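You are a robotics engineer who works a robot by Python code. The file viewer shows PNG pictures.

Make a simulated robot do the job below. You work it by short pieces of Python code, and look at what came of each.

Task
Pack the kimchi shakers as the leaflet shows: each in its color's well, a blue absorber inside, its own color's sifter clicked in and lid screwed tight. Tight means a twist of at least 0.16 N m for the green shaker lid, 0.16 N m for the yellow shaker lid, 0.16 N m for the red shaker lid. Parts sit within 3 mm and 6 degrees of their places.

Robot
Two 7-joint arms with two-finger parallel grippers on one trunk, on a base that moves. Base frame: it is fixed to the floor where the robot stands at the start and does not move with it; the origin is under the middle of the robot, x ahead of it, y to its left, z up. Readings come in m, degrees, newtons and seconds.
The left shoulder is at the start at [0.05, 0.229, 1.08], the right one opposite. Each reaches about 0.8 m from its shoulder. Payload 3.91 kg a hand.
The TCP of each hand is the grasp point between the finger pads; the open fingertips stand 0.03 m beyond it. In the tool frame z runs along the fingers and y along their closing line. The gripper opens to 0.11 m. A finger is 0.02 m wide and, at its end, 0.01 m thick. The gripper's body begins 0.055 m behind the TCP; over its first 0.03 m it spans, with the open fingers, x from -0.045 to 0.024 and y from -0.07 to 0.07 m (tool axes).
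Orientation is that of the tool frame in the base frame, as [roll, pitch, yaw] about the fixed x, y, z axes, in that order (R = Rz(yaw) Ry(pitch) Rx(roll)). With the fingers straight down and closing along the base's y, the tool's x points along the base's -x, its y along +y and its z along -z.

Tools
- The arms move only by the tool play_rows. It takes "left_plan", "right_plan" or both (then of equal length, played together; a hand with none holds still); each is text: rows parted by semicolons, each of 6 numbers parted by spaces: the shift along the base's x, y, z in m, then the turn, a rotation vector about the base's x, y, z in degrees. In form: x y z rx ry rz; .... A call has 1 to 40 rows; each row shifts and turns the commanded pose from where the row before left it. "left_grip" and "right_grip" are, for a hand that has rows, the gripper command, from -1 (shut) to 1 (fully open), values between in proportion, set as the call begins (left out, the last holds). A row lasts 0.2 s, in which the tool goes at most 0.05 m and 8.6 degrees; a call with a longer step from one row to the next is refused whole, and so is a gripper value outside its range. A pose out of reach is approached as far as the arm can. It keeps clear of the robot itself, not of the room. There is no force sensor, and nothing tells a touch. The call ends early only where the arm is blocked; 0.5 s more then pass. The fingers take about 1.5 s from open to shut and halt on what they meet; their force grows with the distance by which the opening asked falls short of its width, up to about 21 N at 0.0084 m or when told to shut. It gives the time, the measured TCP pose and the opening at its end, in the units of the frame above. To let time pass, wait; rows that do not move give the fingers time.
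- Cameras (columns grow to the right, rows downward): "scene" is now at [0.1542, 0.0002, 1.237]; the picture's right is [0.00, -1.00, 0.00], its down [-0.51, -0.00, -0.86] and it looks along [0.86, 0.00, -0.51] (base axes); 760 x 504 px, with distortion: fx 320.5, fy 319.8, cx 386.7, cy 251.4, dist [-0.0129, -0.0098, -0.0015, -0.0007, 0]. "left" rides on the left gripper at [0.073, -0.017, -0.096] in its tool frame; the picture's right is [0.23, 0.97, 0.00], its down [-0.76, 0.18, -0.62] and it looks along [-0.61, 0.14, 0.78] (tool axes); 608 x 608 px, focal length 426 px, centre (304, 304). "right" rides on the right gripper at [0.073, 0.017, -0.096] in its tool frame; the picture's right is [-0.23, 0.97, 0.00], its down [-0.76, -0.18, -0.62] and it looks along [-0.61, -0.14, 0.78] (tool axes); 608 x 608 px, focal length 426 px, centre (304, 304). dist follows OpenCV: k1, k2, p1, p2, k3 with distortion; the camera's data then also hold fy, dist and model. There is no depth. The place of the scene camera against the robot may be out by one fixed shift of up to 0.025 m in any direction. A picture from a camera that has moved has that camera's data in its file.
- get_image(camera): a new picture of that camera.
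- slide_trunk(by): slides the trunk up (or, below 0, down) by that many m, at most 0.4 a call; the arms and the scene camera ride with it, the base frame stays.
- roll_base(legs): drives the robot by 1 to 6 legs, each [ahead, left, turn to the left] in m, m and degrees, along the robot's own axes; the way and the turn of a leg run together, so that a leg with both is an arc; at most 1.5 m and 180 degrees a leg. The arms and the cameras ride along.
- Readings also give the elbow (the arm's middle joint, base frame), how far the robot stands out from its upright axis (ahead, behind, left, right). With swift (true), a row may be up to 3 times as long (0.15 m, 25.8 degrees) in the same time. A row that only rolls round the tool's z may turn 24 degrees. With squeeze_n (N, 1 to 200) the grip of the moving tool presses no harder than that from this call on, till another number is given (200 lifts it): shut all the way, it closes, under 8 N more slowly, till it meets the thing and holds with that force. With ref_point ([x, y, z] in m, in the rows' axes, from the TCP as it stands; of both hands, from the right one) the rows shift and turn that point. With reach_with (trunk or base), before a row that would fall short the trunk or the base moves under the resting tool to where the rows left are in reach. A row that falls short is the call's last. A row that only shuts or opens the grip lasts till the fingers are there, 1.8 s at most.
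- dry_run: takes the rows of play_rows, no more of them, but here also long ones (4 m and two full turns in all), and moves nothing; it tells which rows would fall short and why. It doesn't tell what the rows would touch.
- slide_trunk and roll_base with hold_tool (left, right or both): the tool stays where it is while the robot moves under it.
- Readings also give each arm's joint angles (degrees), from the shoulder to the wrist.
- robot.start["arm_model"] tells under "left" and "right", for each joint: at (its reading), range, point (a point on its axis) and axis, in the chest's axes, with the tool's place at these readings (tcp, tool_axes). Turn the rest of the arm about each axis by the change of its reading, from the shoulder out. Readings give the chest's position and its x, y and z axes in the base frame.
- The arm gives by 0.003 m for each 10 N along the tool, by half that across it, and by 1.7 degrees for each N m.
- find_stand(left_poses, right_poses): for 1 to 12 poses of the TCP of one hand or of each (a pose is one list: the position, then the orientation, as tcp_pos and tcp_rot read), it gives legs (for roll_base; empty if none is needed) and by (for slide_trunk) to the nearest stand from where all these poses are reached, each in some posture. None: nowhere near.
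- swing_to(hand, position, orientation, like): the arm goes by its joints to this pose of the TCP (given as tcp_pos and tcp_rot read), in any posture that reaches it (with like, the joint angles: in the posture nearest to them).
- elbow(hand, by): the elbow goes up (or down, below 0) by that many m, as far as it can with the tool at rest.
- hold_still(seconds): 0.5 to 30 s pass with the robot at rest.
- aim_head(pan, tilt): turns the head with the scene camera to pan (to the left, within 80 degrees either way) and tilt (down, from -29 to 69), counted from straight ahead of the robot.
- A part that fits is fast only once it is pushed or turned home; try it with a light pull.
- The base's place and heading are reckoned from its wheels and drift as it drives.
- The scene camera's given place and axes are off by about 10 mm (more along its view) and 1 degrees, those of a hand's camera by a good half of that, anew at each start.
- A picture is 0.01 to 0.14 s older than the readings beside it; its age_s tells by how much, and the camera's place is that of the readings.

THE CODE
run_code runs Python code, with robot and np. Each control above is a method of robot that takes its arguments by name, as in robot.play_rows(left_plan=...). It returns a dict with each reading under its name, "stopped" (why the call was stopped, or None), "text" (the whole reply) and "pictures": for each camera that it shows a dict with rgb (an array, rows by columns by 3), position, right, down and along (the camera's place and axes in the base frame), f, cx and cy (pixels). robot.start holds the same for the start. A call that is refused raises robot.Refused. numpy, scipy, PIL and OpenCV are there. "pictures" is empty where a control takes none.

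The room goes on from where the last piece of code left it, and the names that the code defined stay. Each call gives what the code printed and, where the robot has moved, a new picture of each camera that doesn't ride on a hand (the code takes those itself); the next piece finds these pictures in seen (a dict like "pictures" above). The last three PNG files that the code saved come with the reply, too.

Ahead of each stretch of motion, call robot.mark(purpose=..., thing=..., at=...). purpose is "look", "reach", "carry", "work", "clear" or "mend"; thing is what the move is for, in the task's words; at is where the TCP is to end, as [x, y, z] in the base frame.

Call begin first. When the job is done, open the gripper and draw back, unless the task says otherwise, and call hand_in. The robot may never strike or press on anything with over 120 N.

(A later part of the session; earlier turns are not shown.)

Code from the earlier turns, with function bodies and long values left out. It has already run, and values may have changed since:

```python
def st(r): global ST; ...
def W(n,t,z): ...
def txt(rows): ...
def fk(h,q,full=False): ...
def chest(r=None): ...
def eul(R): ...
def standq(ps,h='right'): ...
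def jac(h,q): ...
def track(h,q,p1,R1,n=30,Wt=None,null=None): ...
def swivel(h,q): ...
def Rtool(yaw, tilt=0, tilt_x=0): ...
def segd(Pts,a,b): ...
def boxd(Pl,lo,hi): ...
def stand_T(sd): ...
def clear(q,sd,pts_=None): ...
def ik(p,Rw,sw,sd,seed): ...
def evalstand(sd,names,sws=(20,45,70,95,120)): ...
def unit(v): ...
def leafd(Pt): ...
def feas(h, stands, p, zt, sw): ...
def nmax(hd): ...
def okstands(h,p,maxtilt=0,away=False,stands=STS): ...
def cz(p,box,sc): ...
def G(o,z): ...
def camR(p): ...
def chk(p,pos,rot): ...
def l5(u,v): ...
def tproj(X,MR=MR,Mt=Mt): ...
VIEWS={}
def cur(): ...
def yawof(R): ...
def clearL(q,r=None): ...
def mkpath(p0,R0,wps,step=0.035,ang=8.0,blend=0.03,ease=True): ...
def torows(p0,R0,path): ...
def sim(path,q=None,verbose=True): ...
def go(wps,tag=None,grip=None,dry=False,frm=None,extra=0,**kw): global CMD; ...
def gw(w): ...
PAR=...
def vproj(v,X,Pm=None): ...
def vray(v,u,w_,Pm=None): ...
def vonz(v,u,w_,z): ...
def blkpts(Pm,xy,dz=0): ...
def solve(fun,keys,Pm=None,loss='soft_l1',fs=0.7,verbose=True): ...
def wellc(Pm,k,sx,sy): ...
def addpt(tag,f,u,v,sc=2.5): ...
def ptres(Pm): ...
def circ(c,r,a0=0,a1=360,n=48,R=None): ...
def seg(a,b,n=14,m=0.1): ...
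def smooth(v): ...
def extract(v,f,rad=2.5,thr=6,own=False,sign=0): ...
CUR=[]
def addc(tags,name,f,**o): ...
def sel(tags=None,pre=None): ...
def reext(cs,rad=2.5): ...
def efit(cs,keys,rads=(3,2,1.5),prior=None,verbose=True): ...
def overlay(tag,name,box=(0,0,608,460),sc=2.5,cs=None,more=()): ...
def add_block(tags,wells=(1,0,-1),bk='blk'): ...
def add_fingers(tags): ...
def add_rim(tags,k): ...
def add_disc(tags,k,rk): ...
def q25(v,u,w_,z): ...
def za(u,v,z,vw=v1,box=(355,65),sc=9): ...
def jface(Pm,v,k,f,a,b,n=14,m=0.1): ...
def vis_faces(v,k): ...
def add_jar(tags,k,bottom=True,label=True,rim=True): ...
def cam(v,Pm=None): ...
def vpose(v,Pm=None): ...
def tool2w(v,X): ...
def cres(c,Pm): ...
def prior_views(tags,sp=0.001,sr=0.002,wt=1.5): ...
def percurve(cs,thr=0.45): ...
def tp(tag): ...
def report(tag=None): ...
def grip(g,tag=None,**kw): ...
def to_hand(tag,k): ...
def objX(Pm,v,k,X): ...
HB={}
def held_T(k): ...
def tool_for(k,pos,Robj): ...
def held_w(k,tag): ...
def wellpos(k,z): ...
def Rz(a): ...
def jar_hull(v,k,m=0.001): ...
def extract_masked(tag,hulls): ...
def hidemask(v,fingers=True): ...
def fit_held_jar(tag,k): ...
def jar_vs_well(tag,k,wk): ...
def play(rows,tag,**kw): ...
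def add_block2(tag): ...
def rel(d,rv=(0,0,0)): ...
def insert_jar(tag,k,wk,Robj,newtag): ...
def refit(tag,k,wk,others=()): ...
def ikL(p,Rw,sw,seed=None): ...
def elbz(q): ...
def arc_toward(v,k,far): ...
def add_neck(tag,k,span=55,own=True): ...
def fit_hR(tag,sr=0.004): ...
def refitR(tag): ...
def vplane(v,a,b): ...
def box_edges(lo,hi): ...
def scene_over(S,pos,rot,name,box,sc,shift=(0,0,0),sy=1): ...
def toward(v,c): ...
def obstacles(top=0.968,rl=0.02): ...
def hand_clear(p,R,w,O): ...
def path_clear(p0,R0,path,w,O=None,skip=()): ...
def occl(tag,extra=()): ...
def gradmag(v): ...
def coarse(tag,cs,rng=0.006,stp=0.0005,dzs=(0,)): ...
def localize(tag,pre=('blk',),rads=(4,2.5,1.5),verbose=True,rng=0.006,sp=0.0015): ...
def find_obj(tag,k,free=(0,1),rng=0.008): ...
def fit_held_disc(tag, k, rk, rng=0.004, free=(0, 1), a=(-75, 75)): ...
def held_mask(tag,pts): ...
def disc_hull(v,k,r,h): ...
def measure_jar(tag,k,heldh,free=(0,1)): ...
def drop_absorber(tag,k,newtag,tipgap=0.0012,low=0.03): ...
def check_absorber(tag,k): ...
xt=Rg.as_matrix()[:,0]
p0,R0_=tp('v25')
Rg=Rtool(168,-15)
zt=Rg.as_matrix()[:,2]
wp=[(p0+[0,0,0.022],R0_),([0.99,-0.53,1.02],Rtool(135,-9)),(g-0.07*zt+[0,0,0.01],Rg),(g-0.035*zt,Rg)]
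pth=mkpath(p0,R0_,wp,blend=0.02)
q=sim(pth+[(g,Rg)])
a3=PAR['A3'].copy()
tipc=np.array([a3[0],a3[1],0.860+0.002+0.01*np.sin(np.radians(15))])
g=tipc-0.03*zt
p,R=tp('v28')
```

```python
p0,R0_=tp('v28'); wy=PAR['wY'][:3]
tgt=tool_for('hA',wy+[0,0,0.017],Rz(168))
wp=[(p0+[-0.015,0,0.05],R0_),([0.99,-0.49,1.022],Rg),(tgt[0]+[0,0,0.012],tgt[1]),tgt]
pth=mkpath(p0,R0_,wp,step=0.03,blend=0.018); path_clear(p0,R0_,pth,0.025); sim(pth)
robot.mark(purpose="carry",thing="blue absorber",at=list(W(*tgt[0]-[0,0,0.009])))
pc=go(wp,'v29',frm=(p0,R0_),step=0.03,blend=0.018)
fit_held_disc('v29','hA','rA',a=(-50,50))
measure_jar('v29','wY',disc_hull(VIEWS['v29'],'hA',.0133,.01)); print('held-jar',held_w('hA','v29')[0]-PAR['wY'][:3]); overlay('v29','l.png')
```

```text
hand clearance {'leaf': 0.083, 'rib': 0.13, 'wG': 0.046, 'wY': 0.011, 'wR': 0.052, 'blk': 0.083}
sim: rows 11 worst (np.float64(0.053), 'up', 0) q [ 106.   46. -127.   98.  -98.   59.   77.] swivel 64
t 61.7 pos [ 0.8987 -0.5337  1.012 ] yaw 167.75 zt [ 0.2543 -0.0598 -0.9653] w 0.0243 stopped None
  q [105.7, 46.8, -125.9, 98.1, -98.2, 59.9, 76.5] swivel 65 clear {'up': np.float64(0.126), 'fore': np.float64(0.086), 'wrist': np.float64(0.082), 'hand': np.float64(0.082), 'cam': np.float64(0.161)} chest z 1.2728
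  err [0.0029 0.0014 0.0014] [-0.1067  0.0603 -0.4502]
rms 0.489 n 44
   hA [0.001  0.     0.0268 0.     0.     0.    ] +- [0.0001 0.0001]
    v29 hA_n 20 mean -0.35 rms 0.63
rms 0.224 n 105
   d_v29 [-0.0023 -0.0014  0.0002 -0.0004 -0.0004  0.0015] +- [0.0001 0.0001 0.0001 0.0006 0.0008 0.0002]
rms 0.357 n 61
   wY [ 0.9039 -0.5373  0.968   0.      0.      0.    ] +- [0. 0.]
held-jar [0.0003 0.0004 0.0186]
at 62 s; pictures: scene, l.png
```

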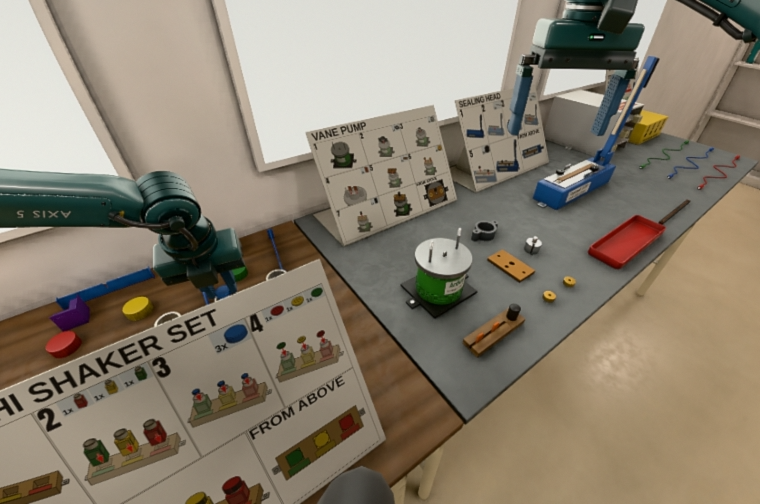

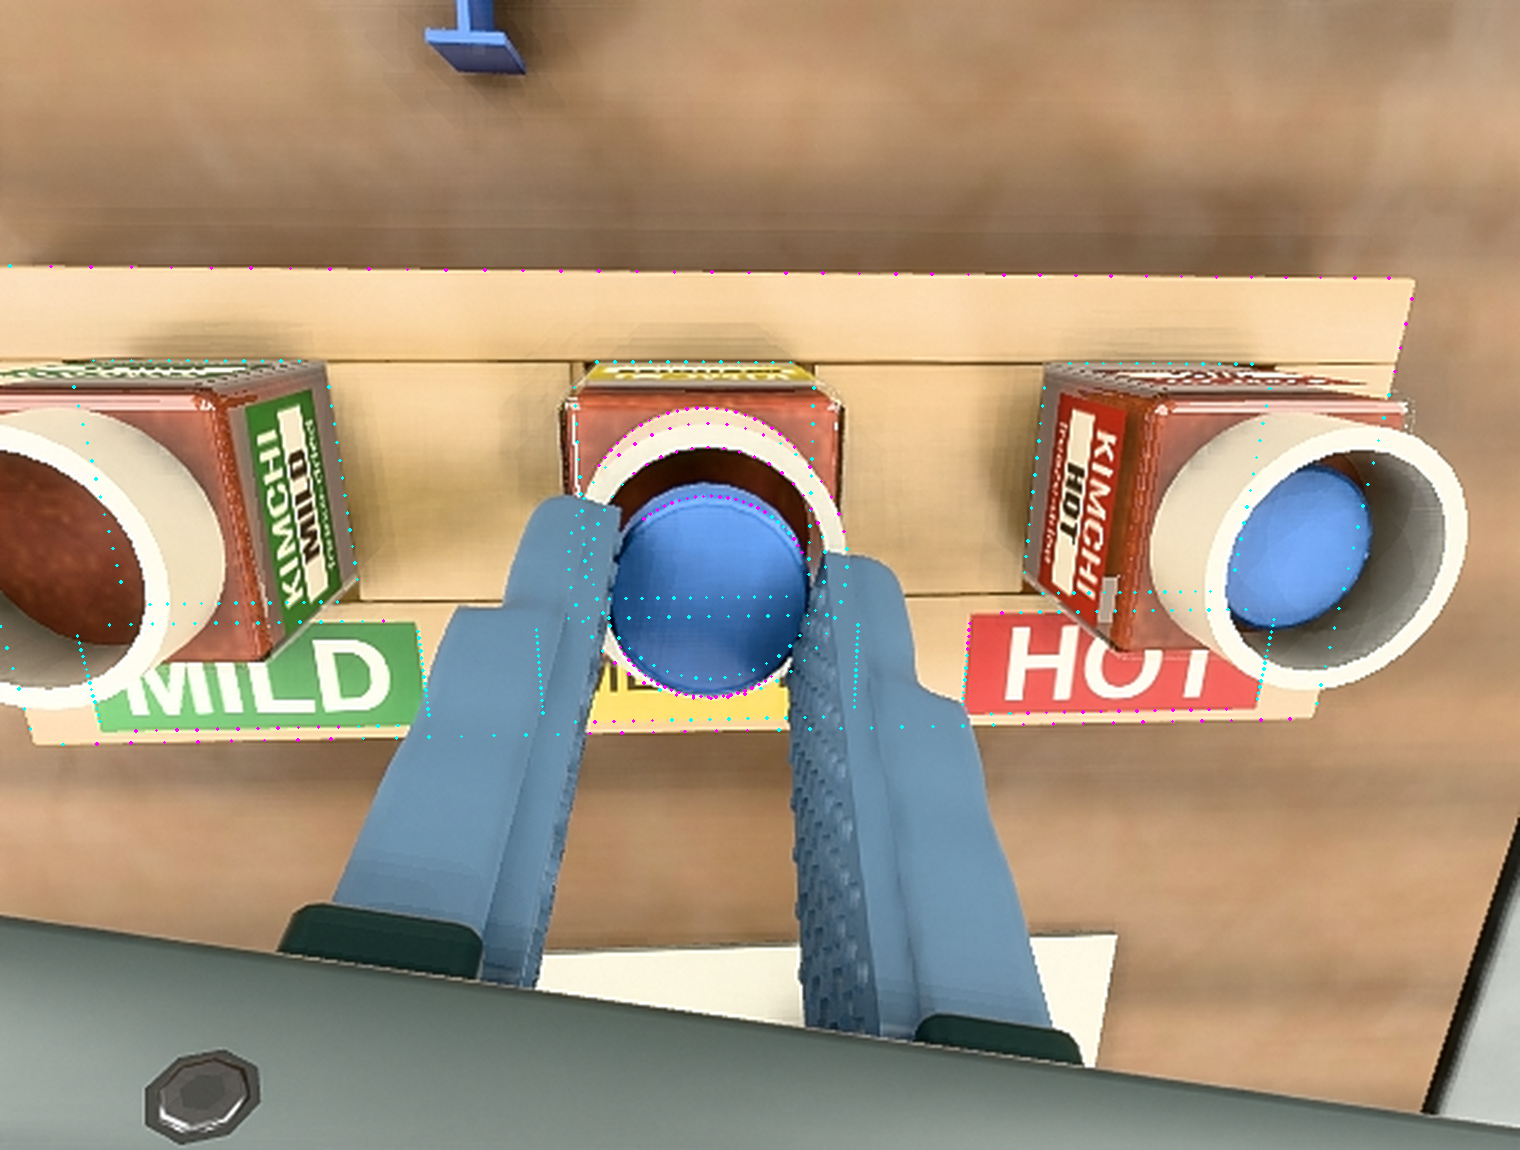

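```python
pd,Rd=drop_absorber('v29','wY','v30',low=0.0318)
robot.mark(purpose="clear",thing="blue absorber",at=list(W(*pd)))
pc=grip(gw(0.038),'v31'); check_absorber('v31','wY'); overlay('v31','l.png',(150,120,450,380),5)
```

```text
t 62.5 pos [ 0.8974 -0.5362  0.9992] yaw 167.83 zt [ 0.2516 -0.0584 -0.9661] w 0.0243 stopped None
  q [104.2, 46.2, -126.1, 97.5, -99.2, 58.8, 77.2] swivel 65 clear {'up': np.float64(0.122), 'fore': np.float64(0.079), 'wrist': np.float64(0.078), 'hand': np.float64(0.084), 'cam': np.float64(0.159)} chest z 1.2728
t 63.1 pos [ 0.8974 -0.5362  0.999 ] yaw 167.85 zt [ 0.2515 -0.0585 -0.9661] w 0.0382 stopped None
  q [104.2, 46.2, -126.0, 97.5, -99.2, 58.8, 77.2] swivel 65 clear {'up': np.float64(0.122), 'fore': np.float64(0.079), 'wrist': np.float64(0.078), 'hand': np.float64(0.083), 'cam': np.float64(0.159)} chest z 1.2728
rms 0.379 n 83
   wY [ 0.9042 -0.5379  0.968   0.      0.      0.    ] +- [0. 0.]
rms 0.496 n 36
   in [ 0.9065 -0.5356  0.9573] +- [0.0001 0.0001]
absorber offset [ 0.0022  0.0023 -0.0107]
at 63 s; pictures: scene, l.png
```

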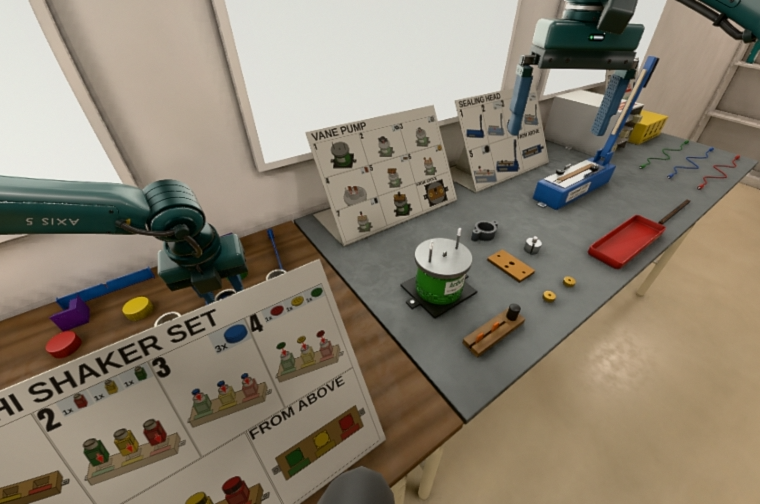

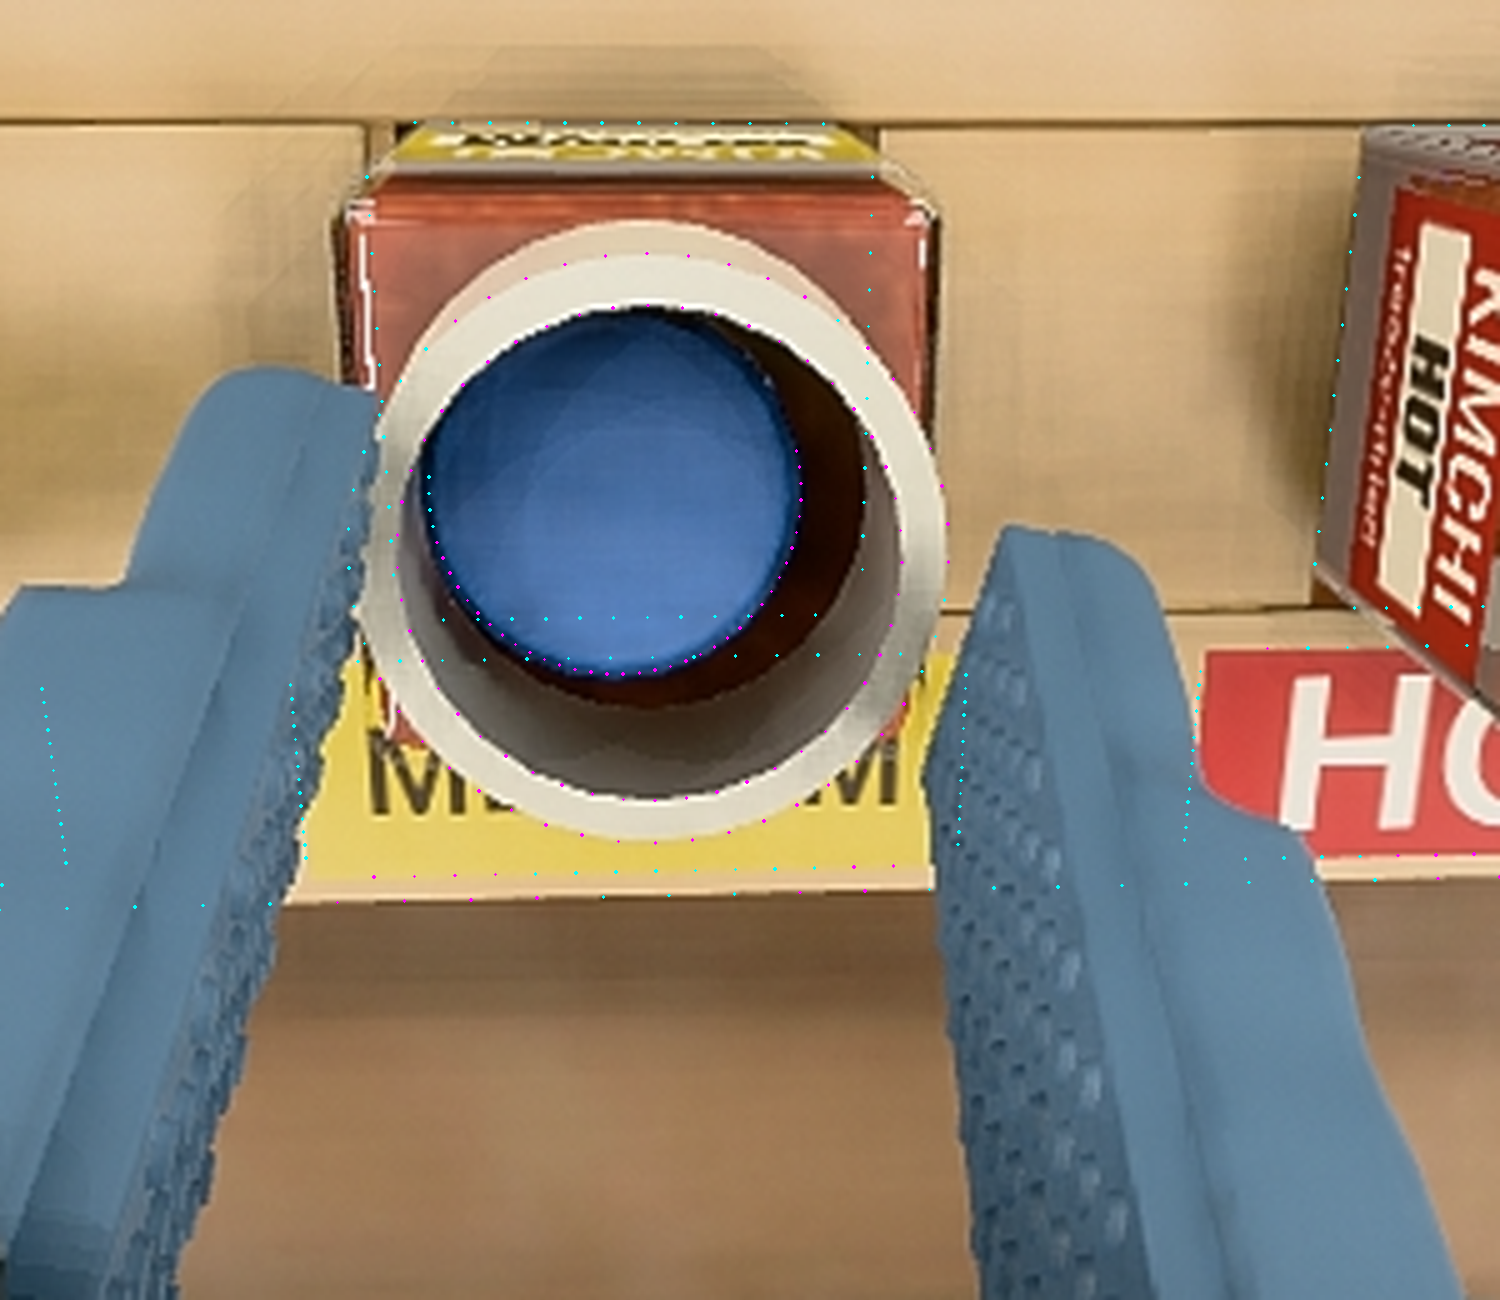

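```python
wy=PAR['wY'][:3].copy(); off=(PAR['in']-wy)*[1,1,0]; u_=unit(off); print(off,np.linalg.norm(off))
p0,R0_=tp('v31'); start=wy+0.0015*u_
robot.mark(purpose="mend",thing="blue absorber in the yellow shaker",at=list(W(start[0],start[1],0.987)))
wp=[(p0+[0.003,0,0.008],Rtool(160,-10)),([start[0],start[1],1.003],Rtool(135))]
pc=go(wp,'v32',frm=(p0,R0_),grip=-1,squeeze_n=10)
occl('v32'); add_block2('v32'); localize('v32'); extract_masked('v32',[]); add_jar('v32','wY',bottom=False,label=False); add_neck('v32','wY',50,own=False)
CUR[:]=[c for c in CUR if not(c['tag']=='v32' and c['name']=='wY_fl')]; find_obj('v32','wY',(0,1),rng=0.002)
p,R=tp('v32'); print('tip-jar',p+R.apply([0,0,0.03])-PAR['wY'][:3]); overlay('v32','l.png',(150,120,450,380),5)
```

```text
[ 0.0022  0.0023 -0.    ] 0.00319479881186529
t 64.8 pos [ 0.9084 -0.5372  1.003 ] yaw 135.10 zt [ 0.0033 -0.0024 -1.    ] w 0.0058 stopped None
  q [99.6, 43.2, -120.0, 82.5, -79.4, 67.7, 25.4] swivel 67 clear {'up': np.float64(0.111), 'fore': np.float64(0.119), 'wrist': np.float64(0.122), 'hand': np.float64(0.093), 'cam': np.float64(0.189)} chest z 1.2728
  err [ 0.0031 -0.0004  0.    ] [-0.1403 -0.1875  0.101 ]
rms 0.210 n 81
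   d_v32 [-0.003   0.0003 -0.0004  0.0001  0.0003 -0.0004] +- [0.0001 0.0001 0.0001 0.0005 0.0007 0.0003]
rms 0.287 n 59
   wY [ 0.9041 -0.5374  0.968   0.      0.      0.    ] +- [0. 0.]
tip-jar [0.0013 0.0004 0.0046]
at 65 s; pictures: scene, l.png
```

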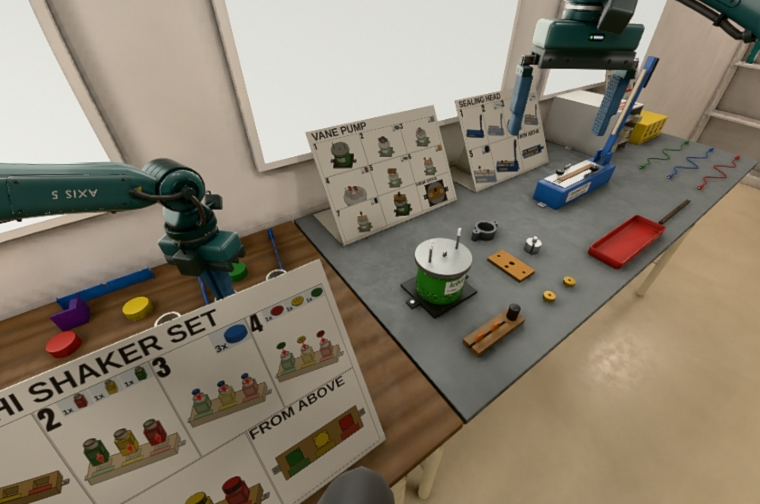

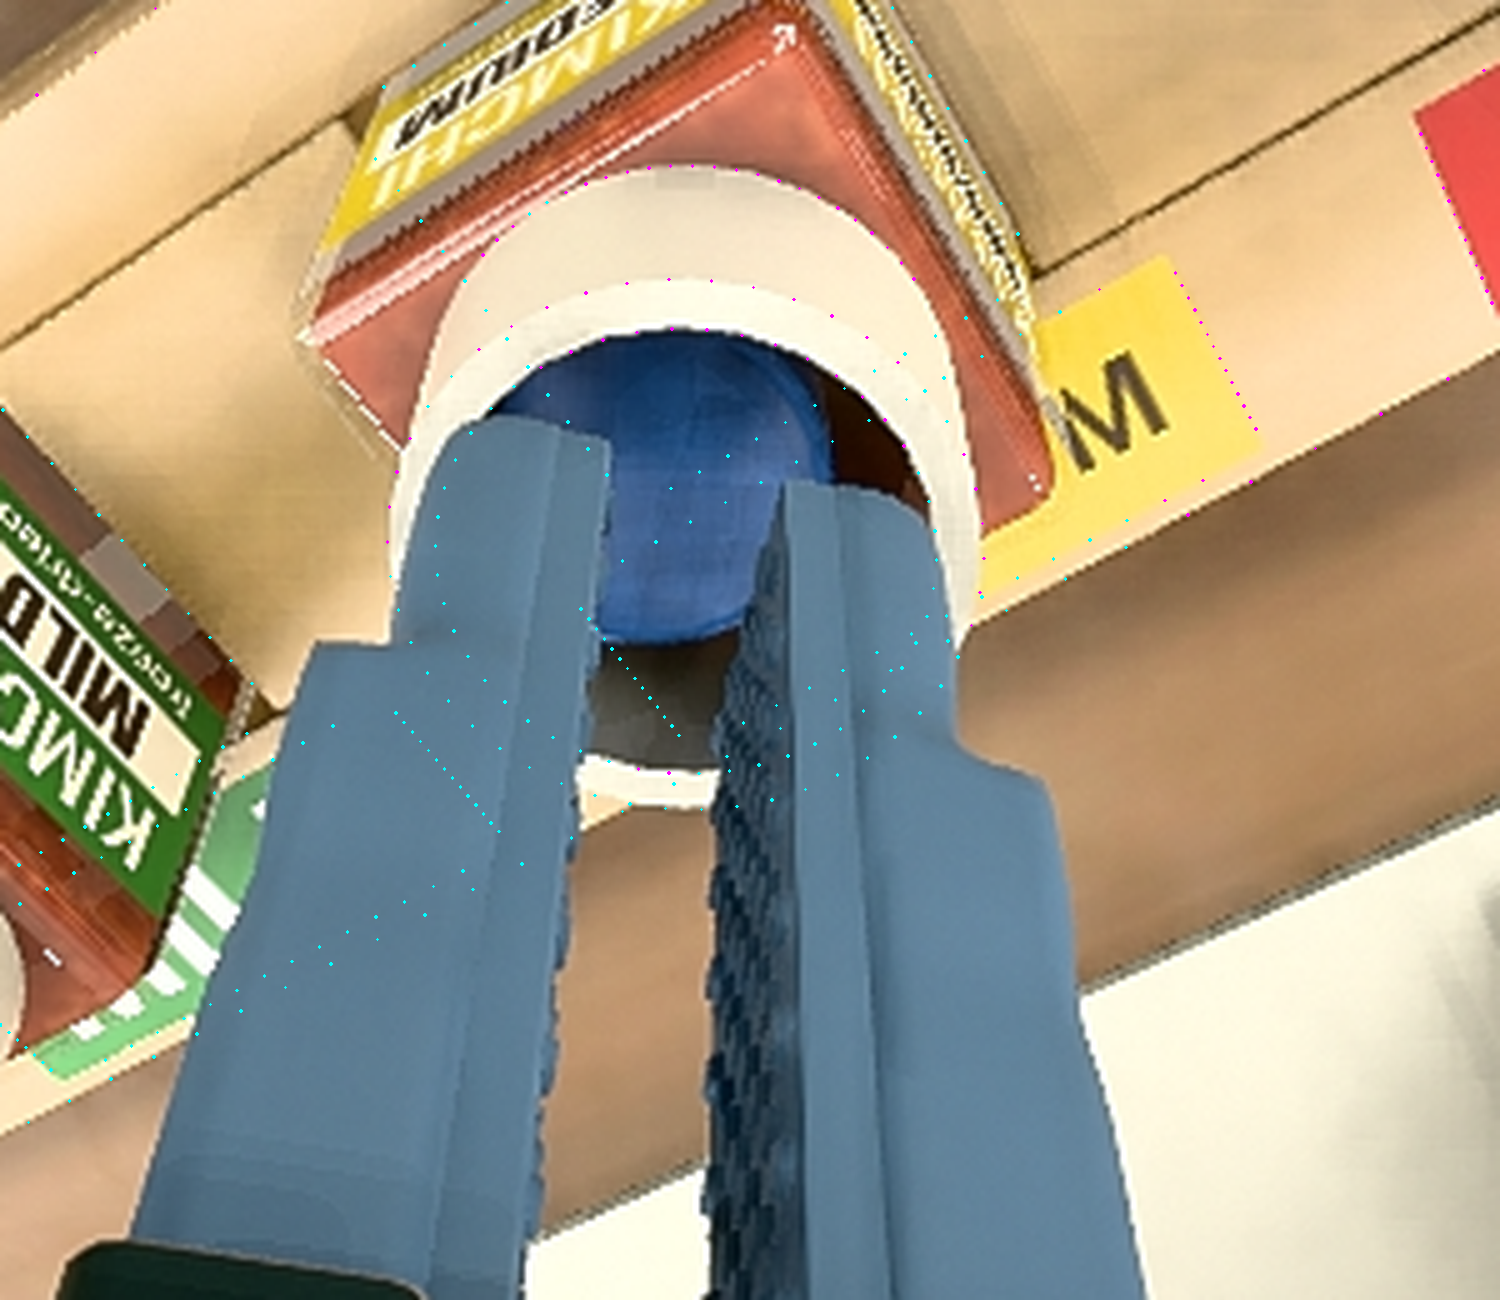

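```python
pc=play([rel([-0.0002,0.0006,-0.001]),rel([0,0,-0.007]),rel([0,0,-0.005]),rel([0,0,-0.003])],'v33')
def tipcheck(tag,k):
    occl(tag); add_block2(tag); localize(tag); extract_masked(tag,[]); add_jar(tag,k,bottom=False,label=False); add_neck(tag,k,50,own=False)
    CUR[:]=[c for c in CUR if not(c['tag']==tag and c['name']==k+'_fl')]; find_obj(tag,k,(0,1),rng=0.002)
    p,R=tp(tag); print('tip-jar',p+R.apply([0,0,0.03])-PAR[k][:3])
tipcheck('v33','wY'); overlay('v33','l.png',(150,120,450,380),5)
```

```text
t 65.8 pos [ 0.9078 -0.5356  0.9881] yaw 135.13 zt [ 0.0037 -0.0017 -1.    ] w 0.0 stopped None
  q [97.9, 43.0, -120.2, 81.9, -80.2, 66.2, 25.3] swivel 67 clear {'up': np.float64(0.106), 'fore': np.float64(0.111), 'wrist': np.float64(0.122), 'hand': np.float64(0.095), 'cam': np.float64(0.189)} chest z 1.2728
rms 0.214 n 80
   d_v33 [-0.0023  0.0001 -0.0001 -0.0005  0.0008 -0.0004] +- [0.0001 0.0001 0.0001 0.0006 0.001  0.0003]
rms 0.282 n 48
   wY [ 0.9041 -0.5374  0.968   0.      0.      0.    ] +- [0. 0.]
tip-jar [ 0.0015  0.0018 -0.01  ]
at 66 s; pictures: scene, l.png
```

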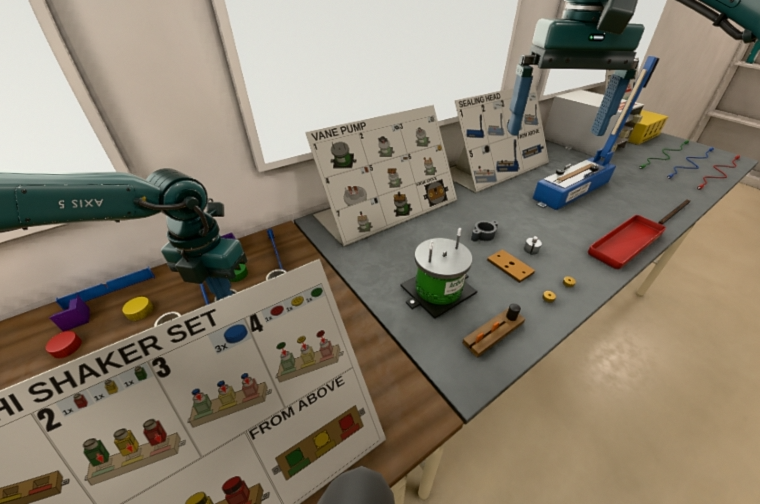

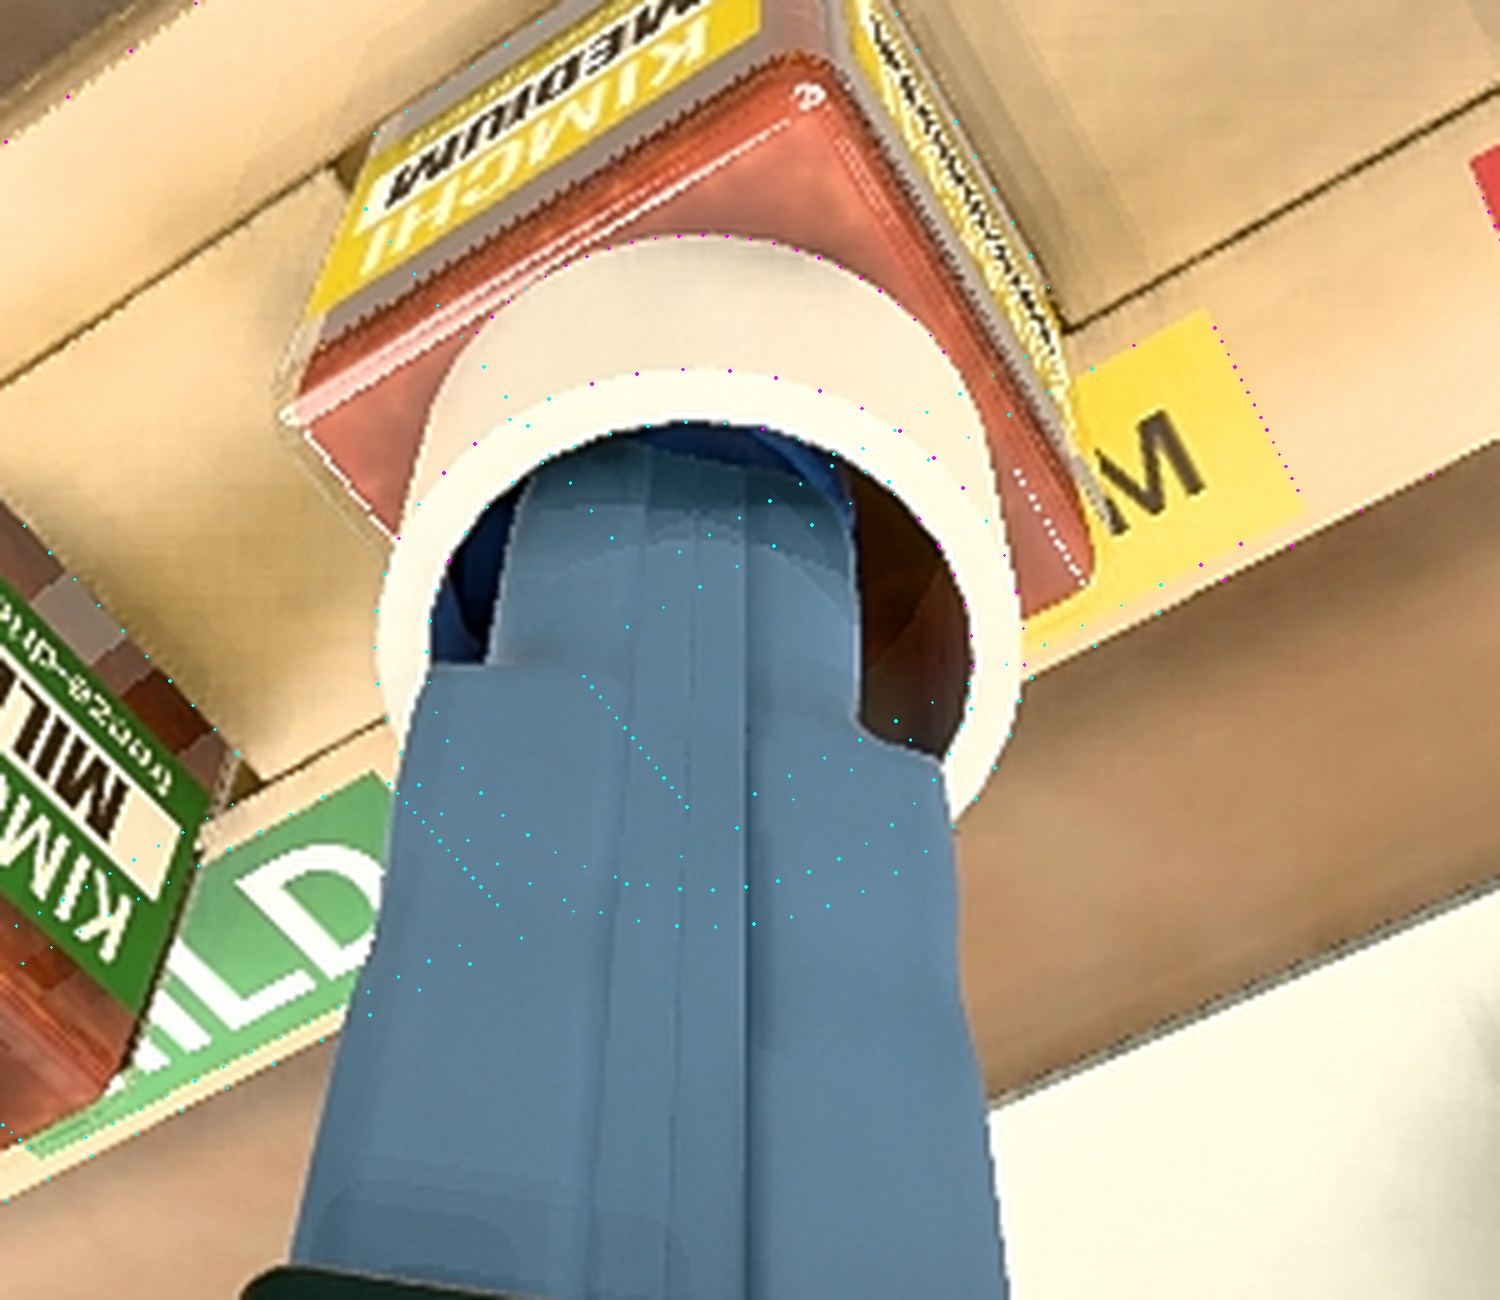

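```python
pc=play([rel([-0.0013,-0.0013,0]),rel([-0.0013,-0.0013,0])],'v34'); tipcheck('v34','wY')
v=VIEWS['v34']; overlay('v34','l.png',(200,160,380,320),8,cs=[],more=[circ(PAR['in'],.013),circ(PAR['wY'][:3]-[0,0,.0107],.013,n=120)])
```

```text
t 66.5 pos [ 0.9053 -0.5382  0.9866] yaw 135.11 zt [ 0.0041 -0.0005 -1.    ] w 0.0 stopped None
  q [97.9, 42.6, -120.2, 82.2, -80.3, 66.2, 26.1] swivel 67 clear {'up': np.float64(0.106), 'fore': np.float64(0.11), 'wrist': np.float64(0.119), 'hand': np.float64(0.093), 'cam': np.float64(0.185)} chest z 1.2728
rms 0.245 n 80
   d_v34 [-0.0028 -0.0004  0.0014 -0.0007  0.0007 -0.0004] +- [0.0001 0.0001 0.0001 0.0008 0.0012 0.0004]
rms 0.232 n 48
   wY [ 0.9041 -0.5374  0.968   0.      0.      0.    ] +- [0. 0.]
tip-jar [-0.0015 -0.0012 -0.0099]
at 67 s; pictures: scene, l.png
```

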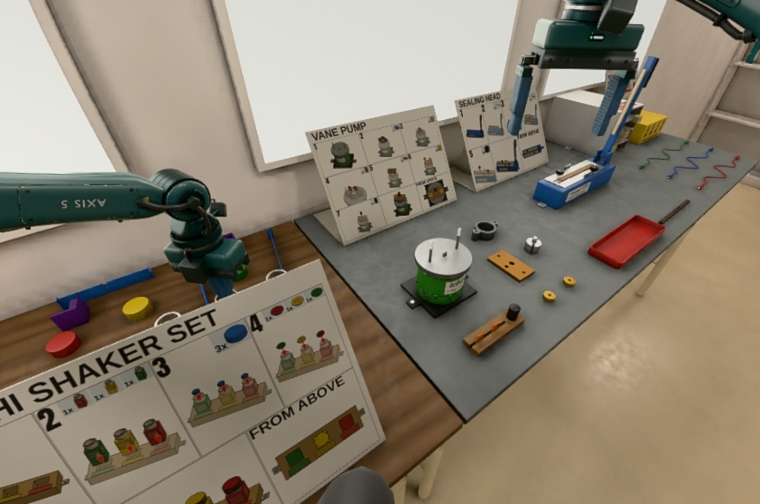

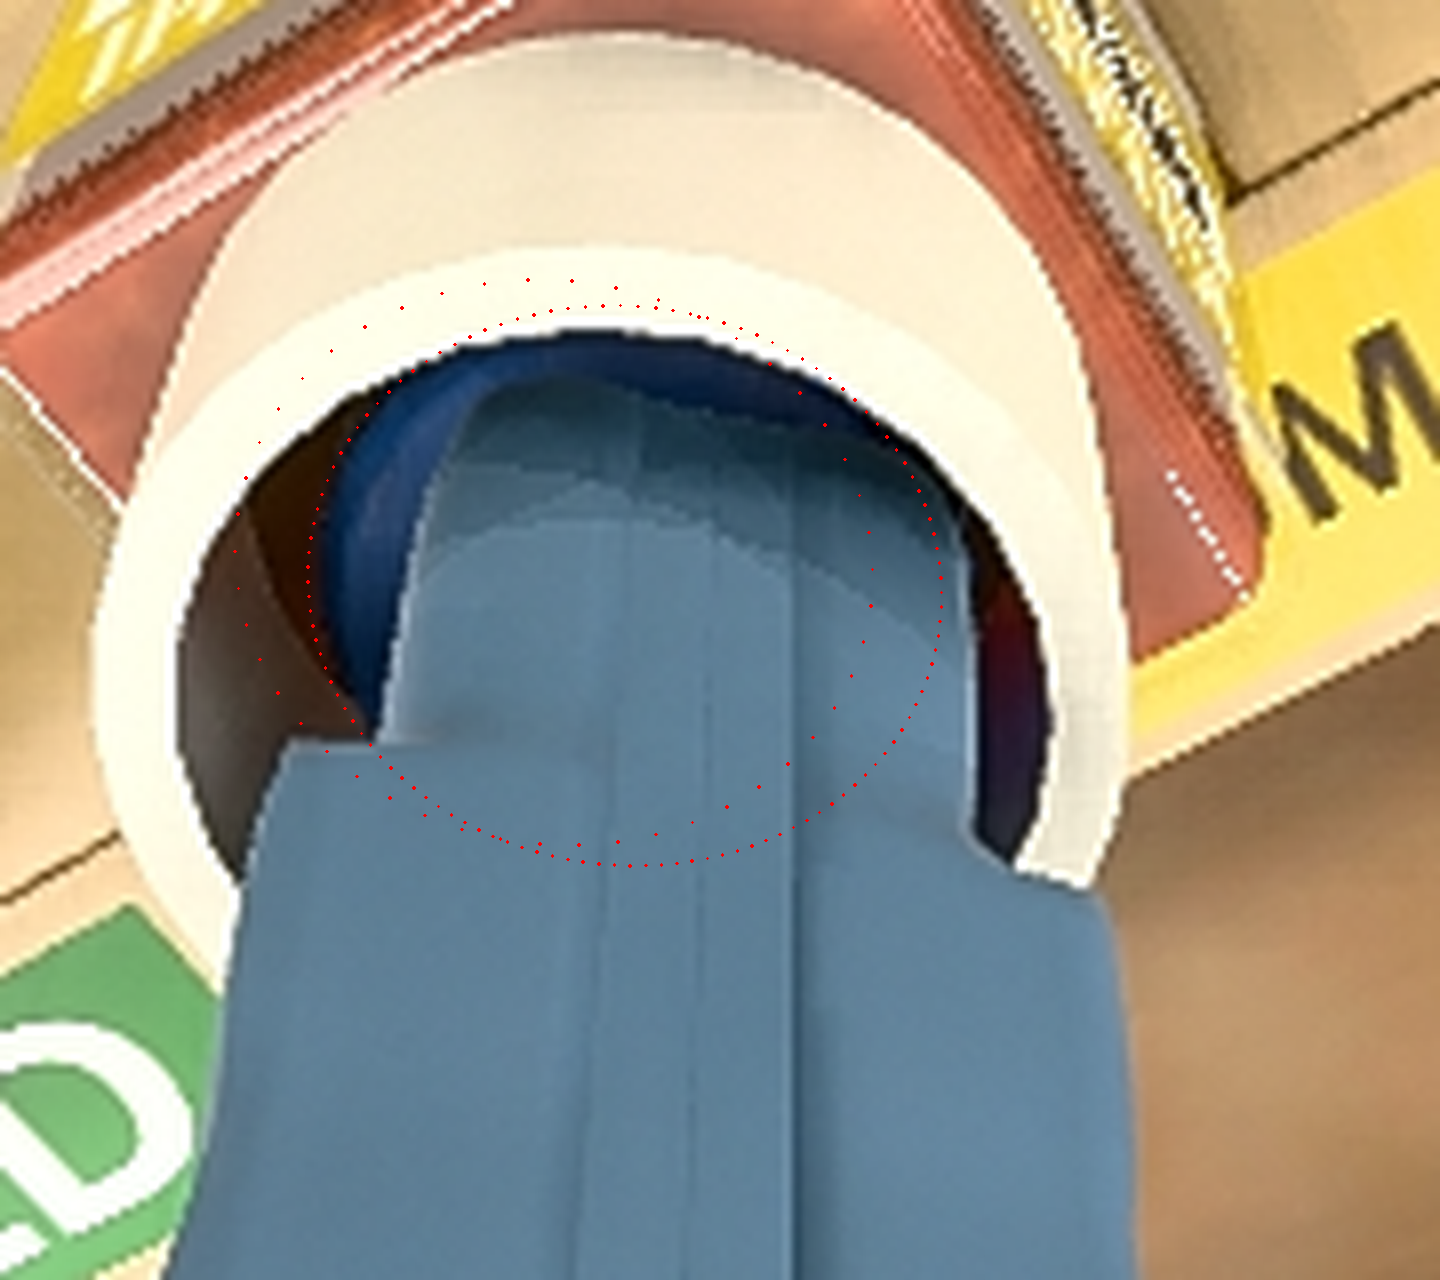

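```python
p0,R0_=tp('v34'); a2=PAR['A2'].copy(); a2[2]=0.8693; PAR['A2'][2]=0.8693
robot.mark(purpose="clear",thing="blue absorber in the yellow shaker",at=list(W(p0[0],p0[1],1.02)))
st(robot.play_rows(left_plan=txt([rel([0,0,0.008]),rel([0.0005,0.0005,0.0234])])))
p1=p0+[0.0005,0.0005,0.030]
robot.mark(purpose="reach",thing="blue absorber",at=list(W(a2[0],a2[1],0.894)))
wp=[([0.975,-0.45,1.018],Rtool(135)),([a2[0],a2[1],0.975],Rtool(135)),([a2[0],a2[1],0.93],Rtool(135))]
pth=mkpath(p1,R0_,wp,blend=0.025); path_clear(p1,R0_,pth,0.038); q=sim(pth+[(np.r_[a2[:2],0.894],Rtool(135))]); print(clearL(q))
pc=go(wp,'v35',frm=(p1,R0_),blend=0.025,grip=gw(0.038))
for k,rk in (('A2','rA'),('lY','rL'),('lR','rL'),('sY','rS')): add_disc('v35',k,rk)
occl('v35'); add_block2('v35'); localize('v35',pre=['blk','lY','lR','sY','A2']); find_obj('v35','A2'); overlay('v35','l.png'); print(tp('v35')[0])
```

```text
hand clearance {'leaf': 0.118, 'rib': 0.15, 'wG': 0.028, 'wY': 0.02, 'wR': 0.054, 'blk': 0.062}
sim: rows 11 worst (np.float64(0.063), 'up', 10) q [  83.   58. -121.   58.  -72.   57.  -14.] swivel 58
{'up': np.float64(0.06336851993347037), 'fore': np.float64(0.07108035592502587), 'wrist': np.float64(0.2208632547499894), 'hand': np.float64(0.2219710091936631), 'cam': np.float64(0.2988820128795939)}
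t 69.7 pos [ 1.0031 -0.3172  0.9287] yaw 135.03 zt [-0.004   0.0018 -1.    ] w 0.038 stopped None
  q [89.6, 60.8, -122.8, 63.4, -73.7, 60.9, -11.7] swivel 61 clear {'up': np.float64(0.082), 'fore': np.float64(0.09), 'wrist': np.float64(0.22), 'hand': np.float64(0.206), 'cam': np.float64(0.291)} chest z 1.275
  err [ 0.0025 -0.0002 -0.0013] [0.1035 0.2313 0.0307]
rms 0.562 n 88
   d_v35 [-0.0026 -0.0004  0.0016 -0.      0.0077 -0.002 ] +- [0.0002 0.0001 0.0002 0.0019 0.0032 0.0013]
    v35 blk_b 1 mean -0.86 rms 0.86
rms 0.480 n 48
   A2 [ 1.0007 -0.3169  0.8693] +- [0.0001 0.0001]
[ 1.0005 -0.3175  0.9304]
at 70 s; pictures: scene, l.png
```

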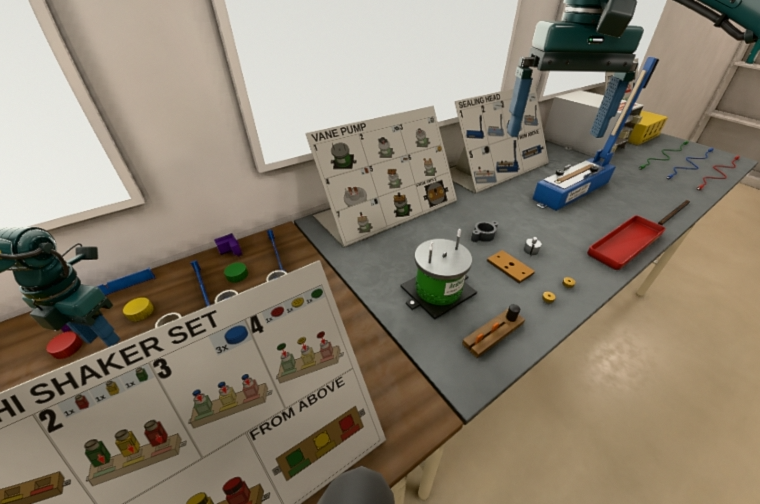

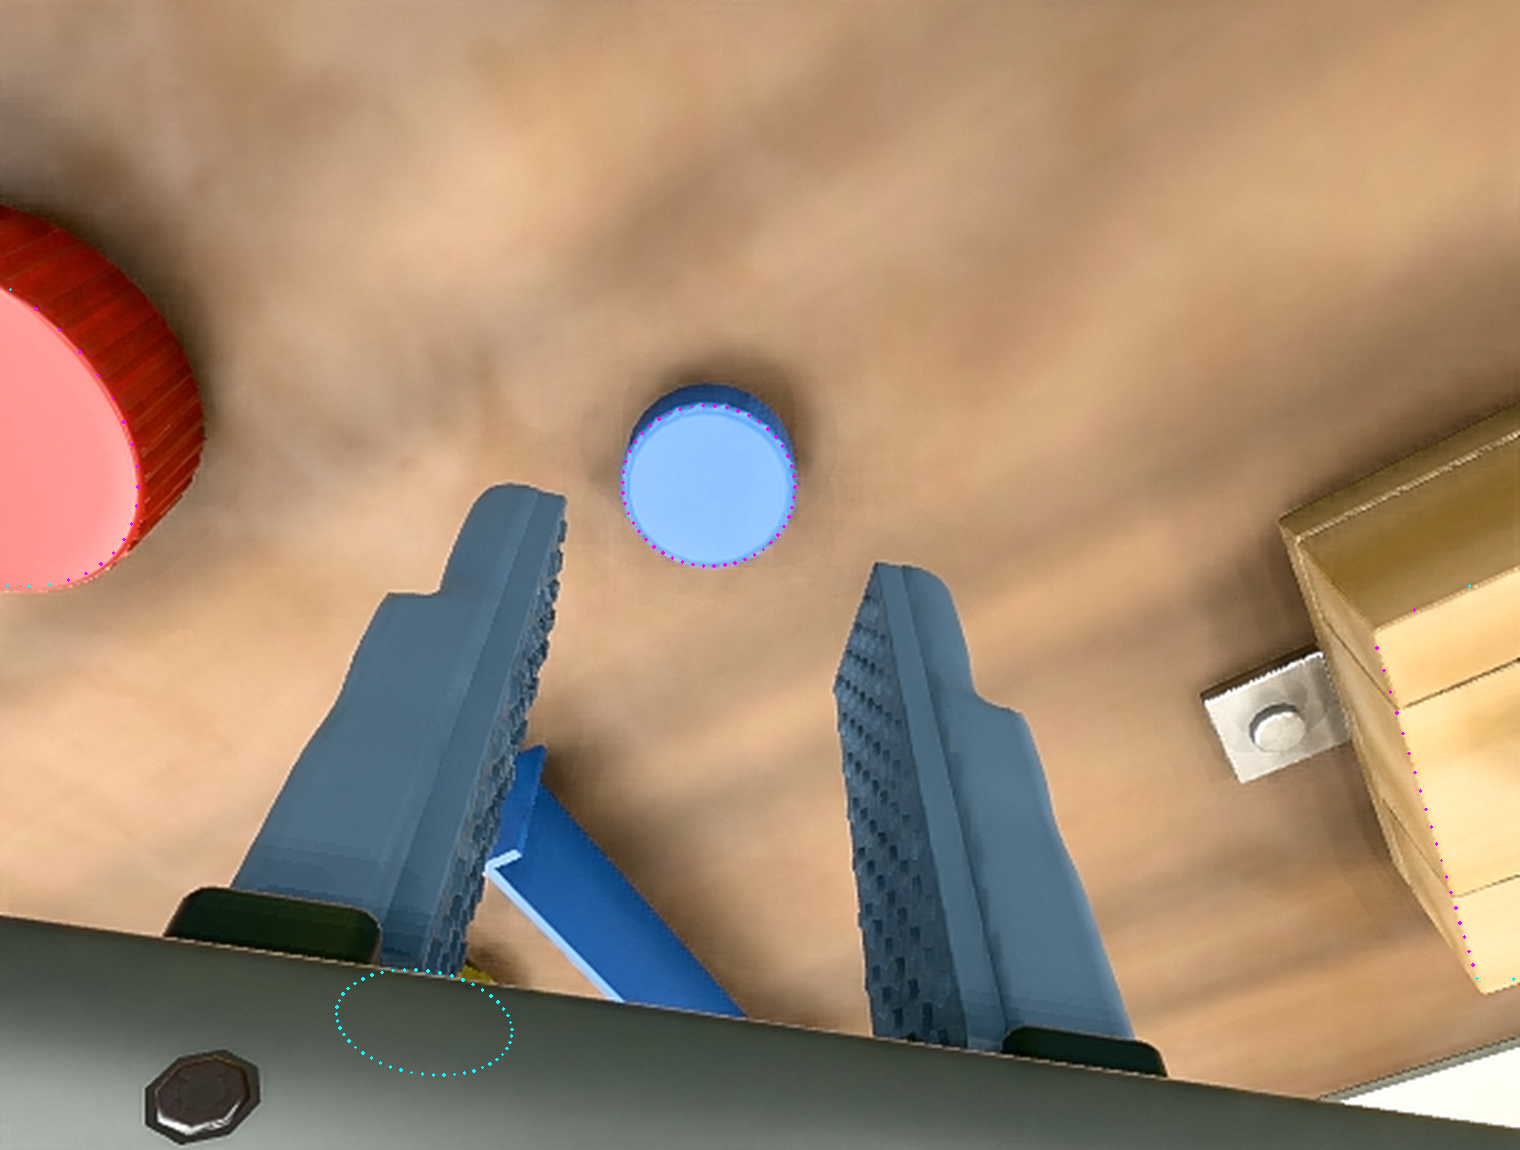

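```python
CUR[:]=[c for c in CUR if not(c['tag']=='v35' and c['name'].startswith('lR'))]
PAR['d_v35'][:]=0; localize('v35',pre=['blk','A2']); find_obj('v35','A2'); PAR['lR'][2]=0.8815
a2=PAR['A2'].copy()
pc=go([([a2[0],a2[1],0.91],Rtool(135)),([a2[0],a2[1],0.8938],Rtool(135))],'v36',frm=tp('v35'),step=0.018,blend=0.005)
pc=grip(-1,'v37',squeeze_n=10)
occl('v37'); add_block2('v37'); add_disc('v37','A2','rA'); localize('v37',pre=['blk','A2'])
p0,R0_=tp('v37'); HB['hA']=(R0_.inv()*Rz(135)).as_matrix(); PAR['hA']=np.r_[R0_.inv().apply(a2-p0),0,0,0]; print(PAR['hA'])
fit_held_disc('v37','hA','rA',a=(-50,50)); overlay('v37','a.png',(150,120,450,380),4)
wg=PAR['wG'][:3]; tgt=tool_for('hA',wg+[0,0,0.016],Rz(135))
wp=[(p0+[0,0,0.06],R0_),([0.965,-0.365,1.024],Rtool(135)),(tgt[0]+[0,0,0.014],tgt[1]),tgt]
pth=mkpath(p0,R0_,wp,step=0.03,blend=0.018); path_clear(p0,R0_,pth,0.025); sim(pth)
```

```text
rms 0.544 n 75
   d_v35 [-0.0034  0.0006  0.0006 -0.0119 -0.      0.0061] +- [0.0002 0.0003 0.0003 0.0044 0.0018 0.0018]
rms 0.213 n 48
   A2 [ 1.0007 -0.317   0.8693] +- [0. 0.]
t 70.8 pos [ 1.0035 -0.3154  0.8942] yaw 134.62 zt [ 0.0005  0.01   -0.9999] w 0.038 stopped None
  q [83.6, 57.7, -121.9, 58.5, -71.9, 57.1, -14.0] swivel 58 clear {'up': np.float64(0.064), 'fore': np.float64(0.073), 'wrist': np.float64(0.223), 'hand': np.float64(0.223), 'cam': np.float64(0.3)} chest z 1.275
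  err [0.0028 0.0015 0.0004] [ 0.5729 -0.0284 -0.3831]
t 71.9 pos [ 1.0044 -0.3166  0.8939] yaw 134.64 zt [ 0.0025  0.0093 -1.    ] w 0.0246 stopped None
  q [83.7, 57.8, -121.9, 58.7, -72.0, 57.1, -13.9] swivel 58 clear {'up': np.float64(0.065), 'fore': np.float64(0.074), 'wrist': np.float64(0.222), 'hand': np.float64(0.222), 'cam': np.float64(0.3)} chest z 1.275
rms 0.401 n 35
   d_v37 [-0.0033 -0.001   0.0016 -0.0001  0.0001 -0.    ] +- [0.0002 0.0001 0.0004 0.0013 0.0014 0.0013]
[-0.0006 -0.      0.0262  0.      0.      0.    ]
rms 0.365 n 47
   hA [-0.0006 -0.      0.0262  0.      0.      0.    ] +- [0.     0.0001]
hand clearance {'leaf': 0.114, 'rib': 0.18, 'wG': 0.012, 'wY': 0.053, 'wR': 0.145, 'blk': 0.062}
sim: rows 10 worst (np.float64(0.074), 'up', 0) q [ 104.   59. -123.   94.  -84.   69.   21.] swivel 70
at 72 s; pictures: scene, a.png
```

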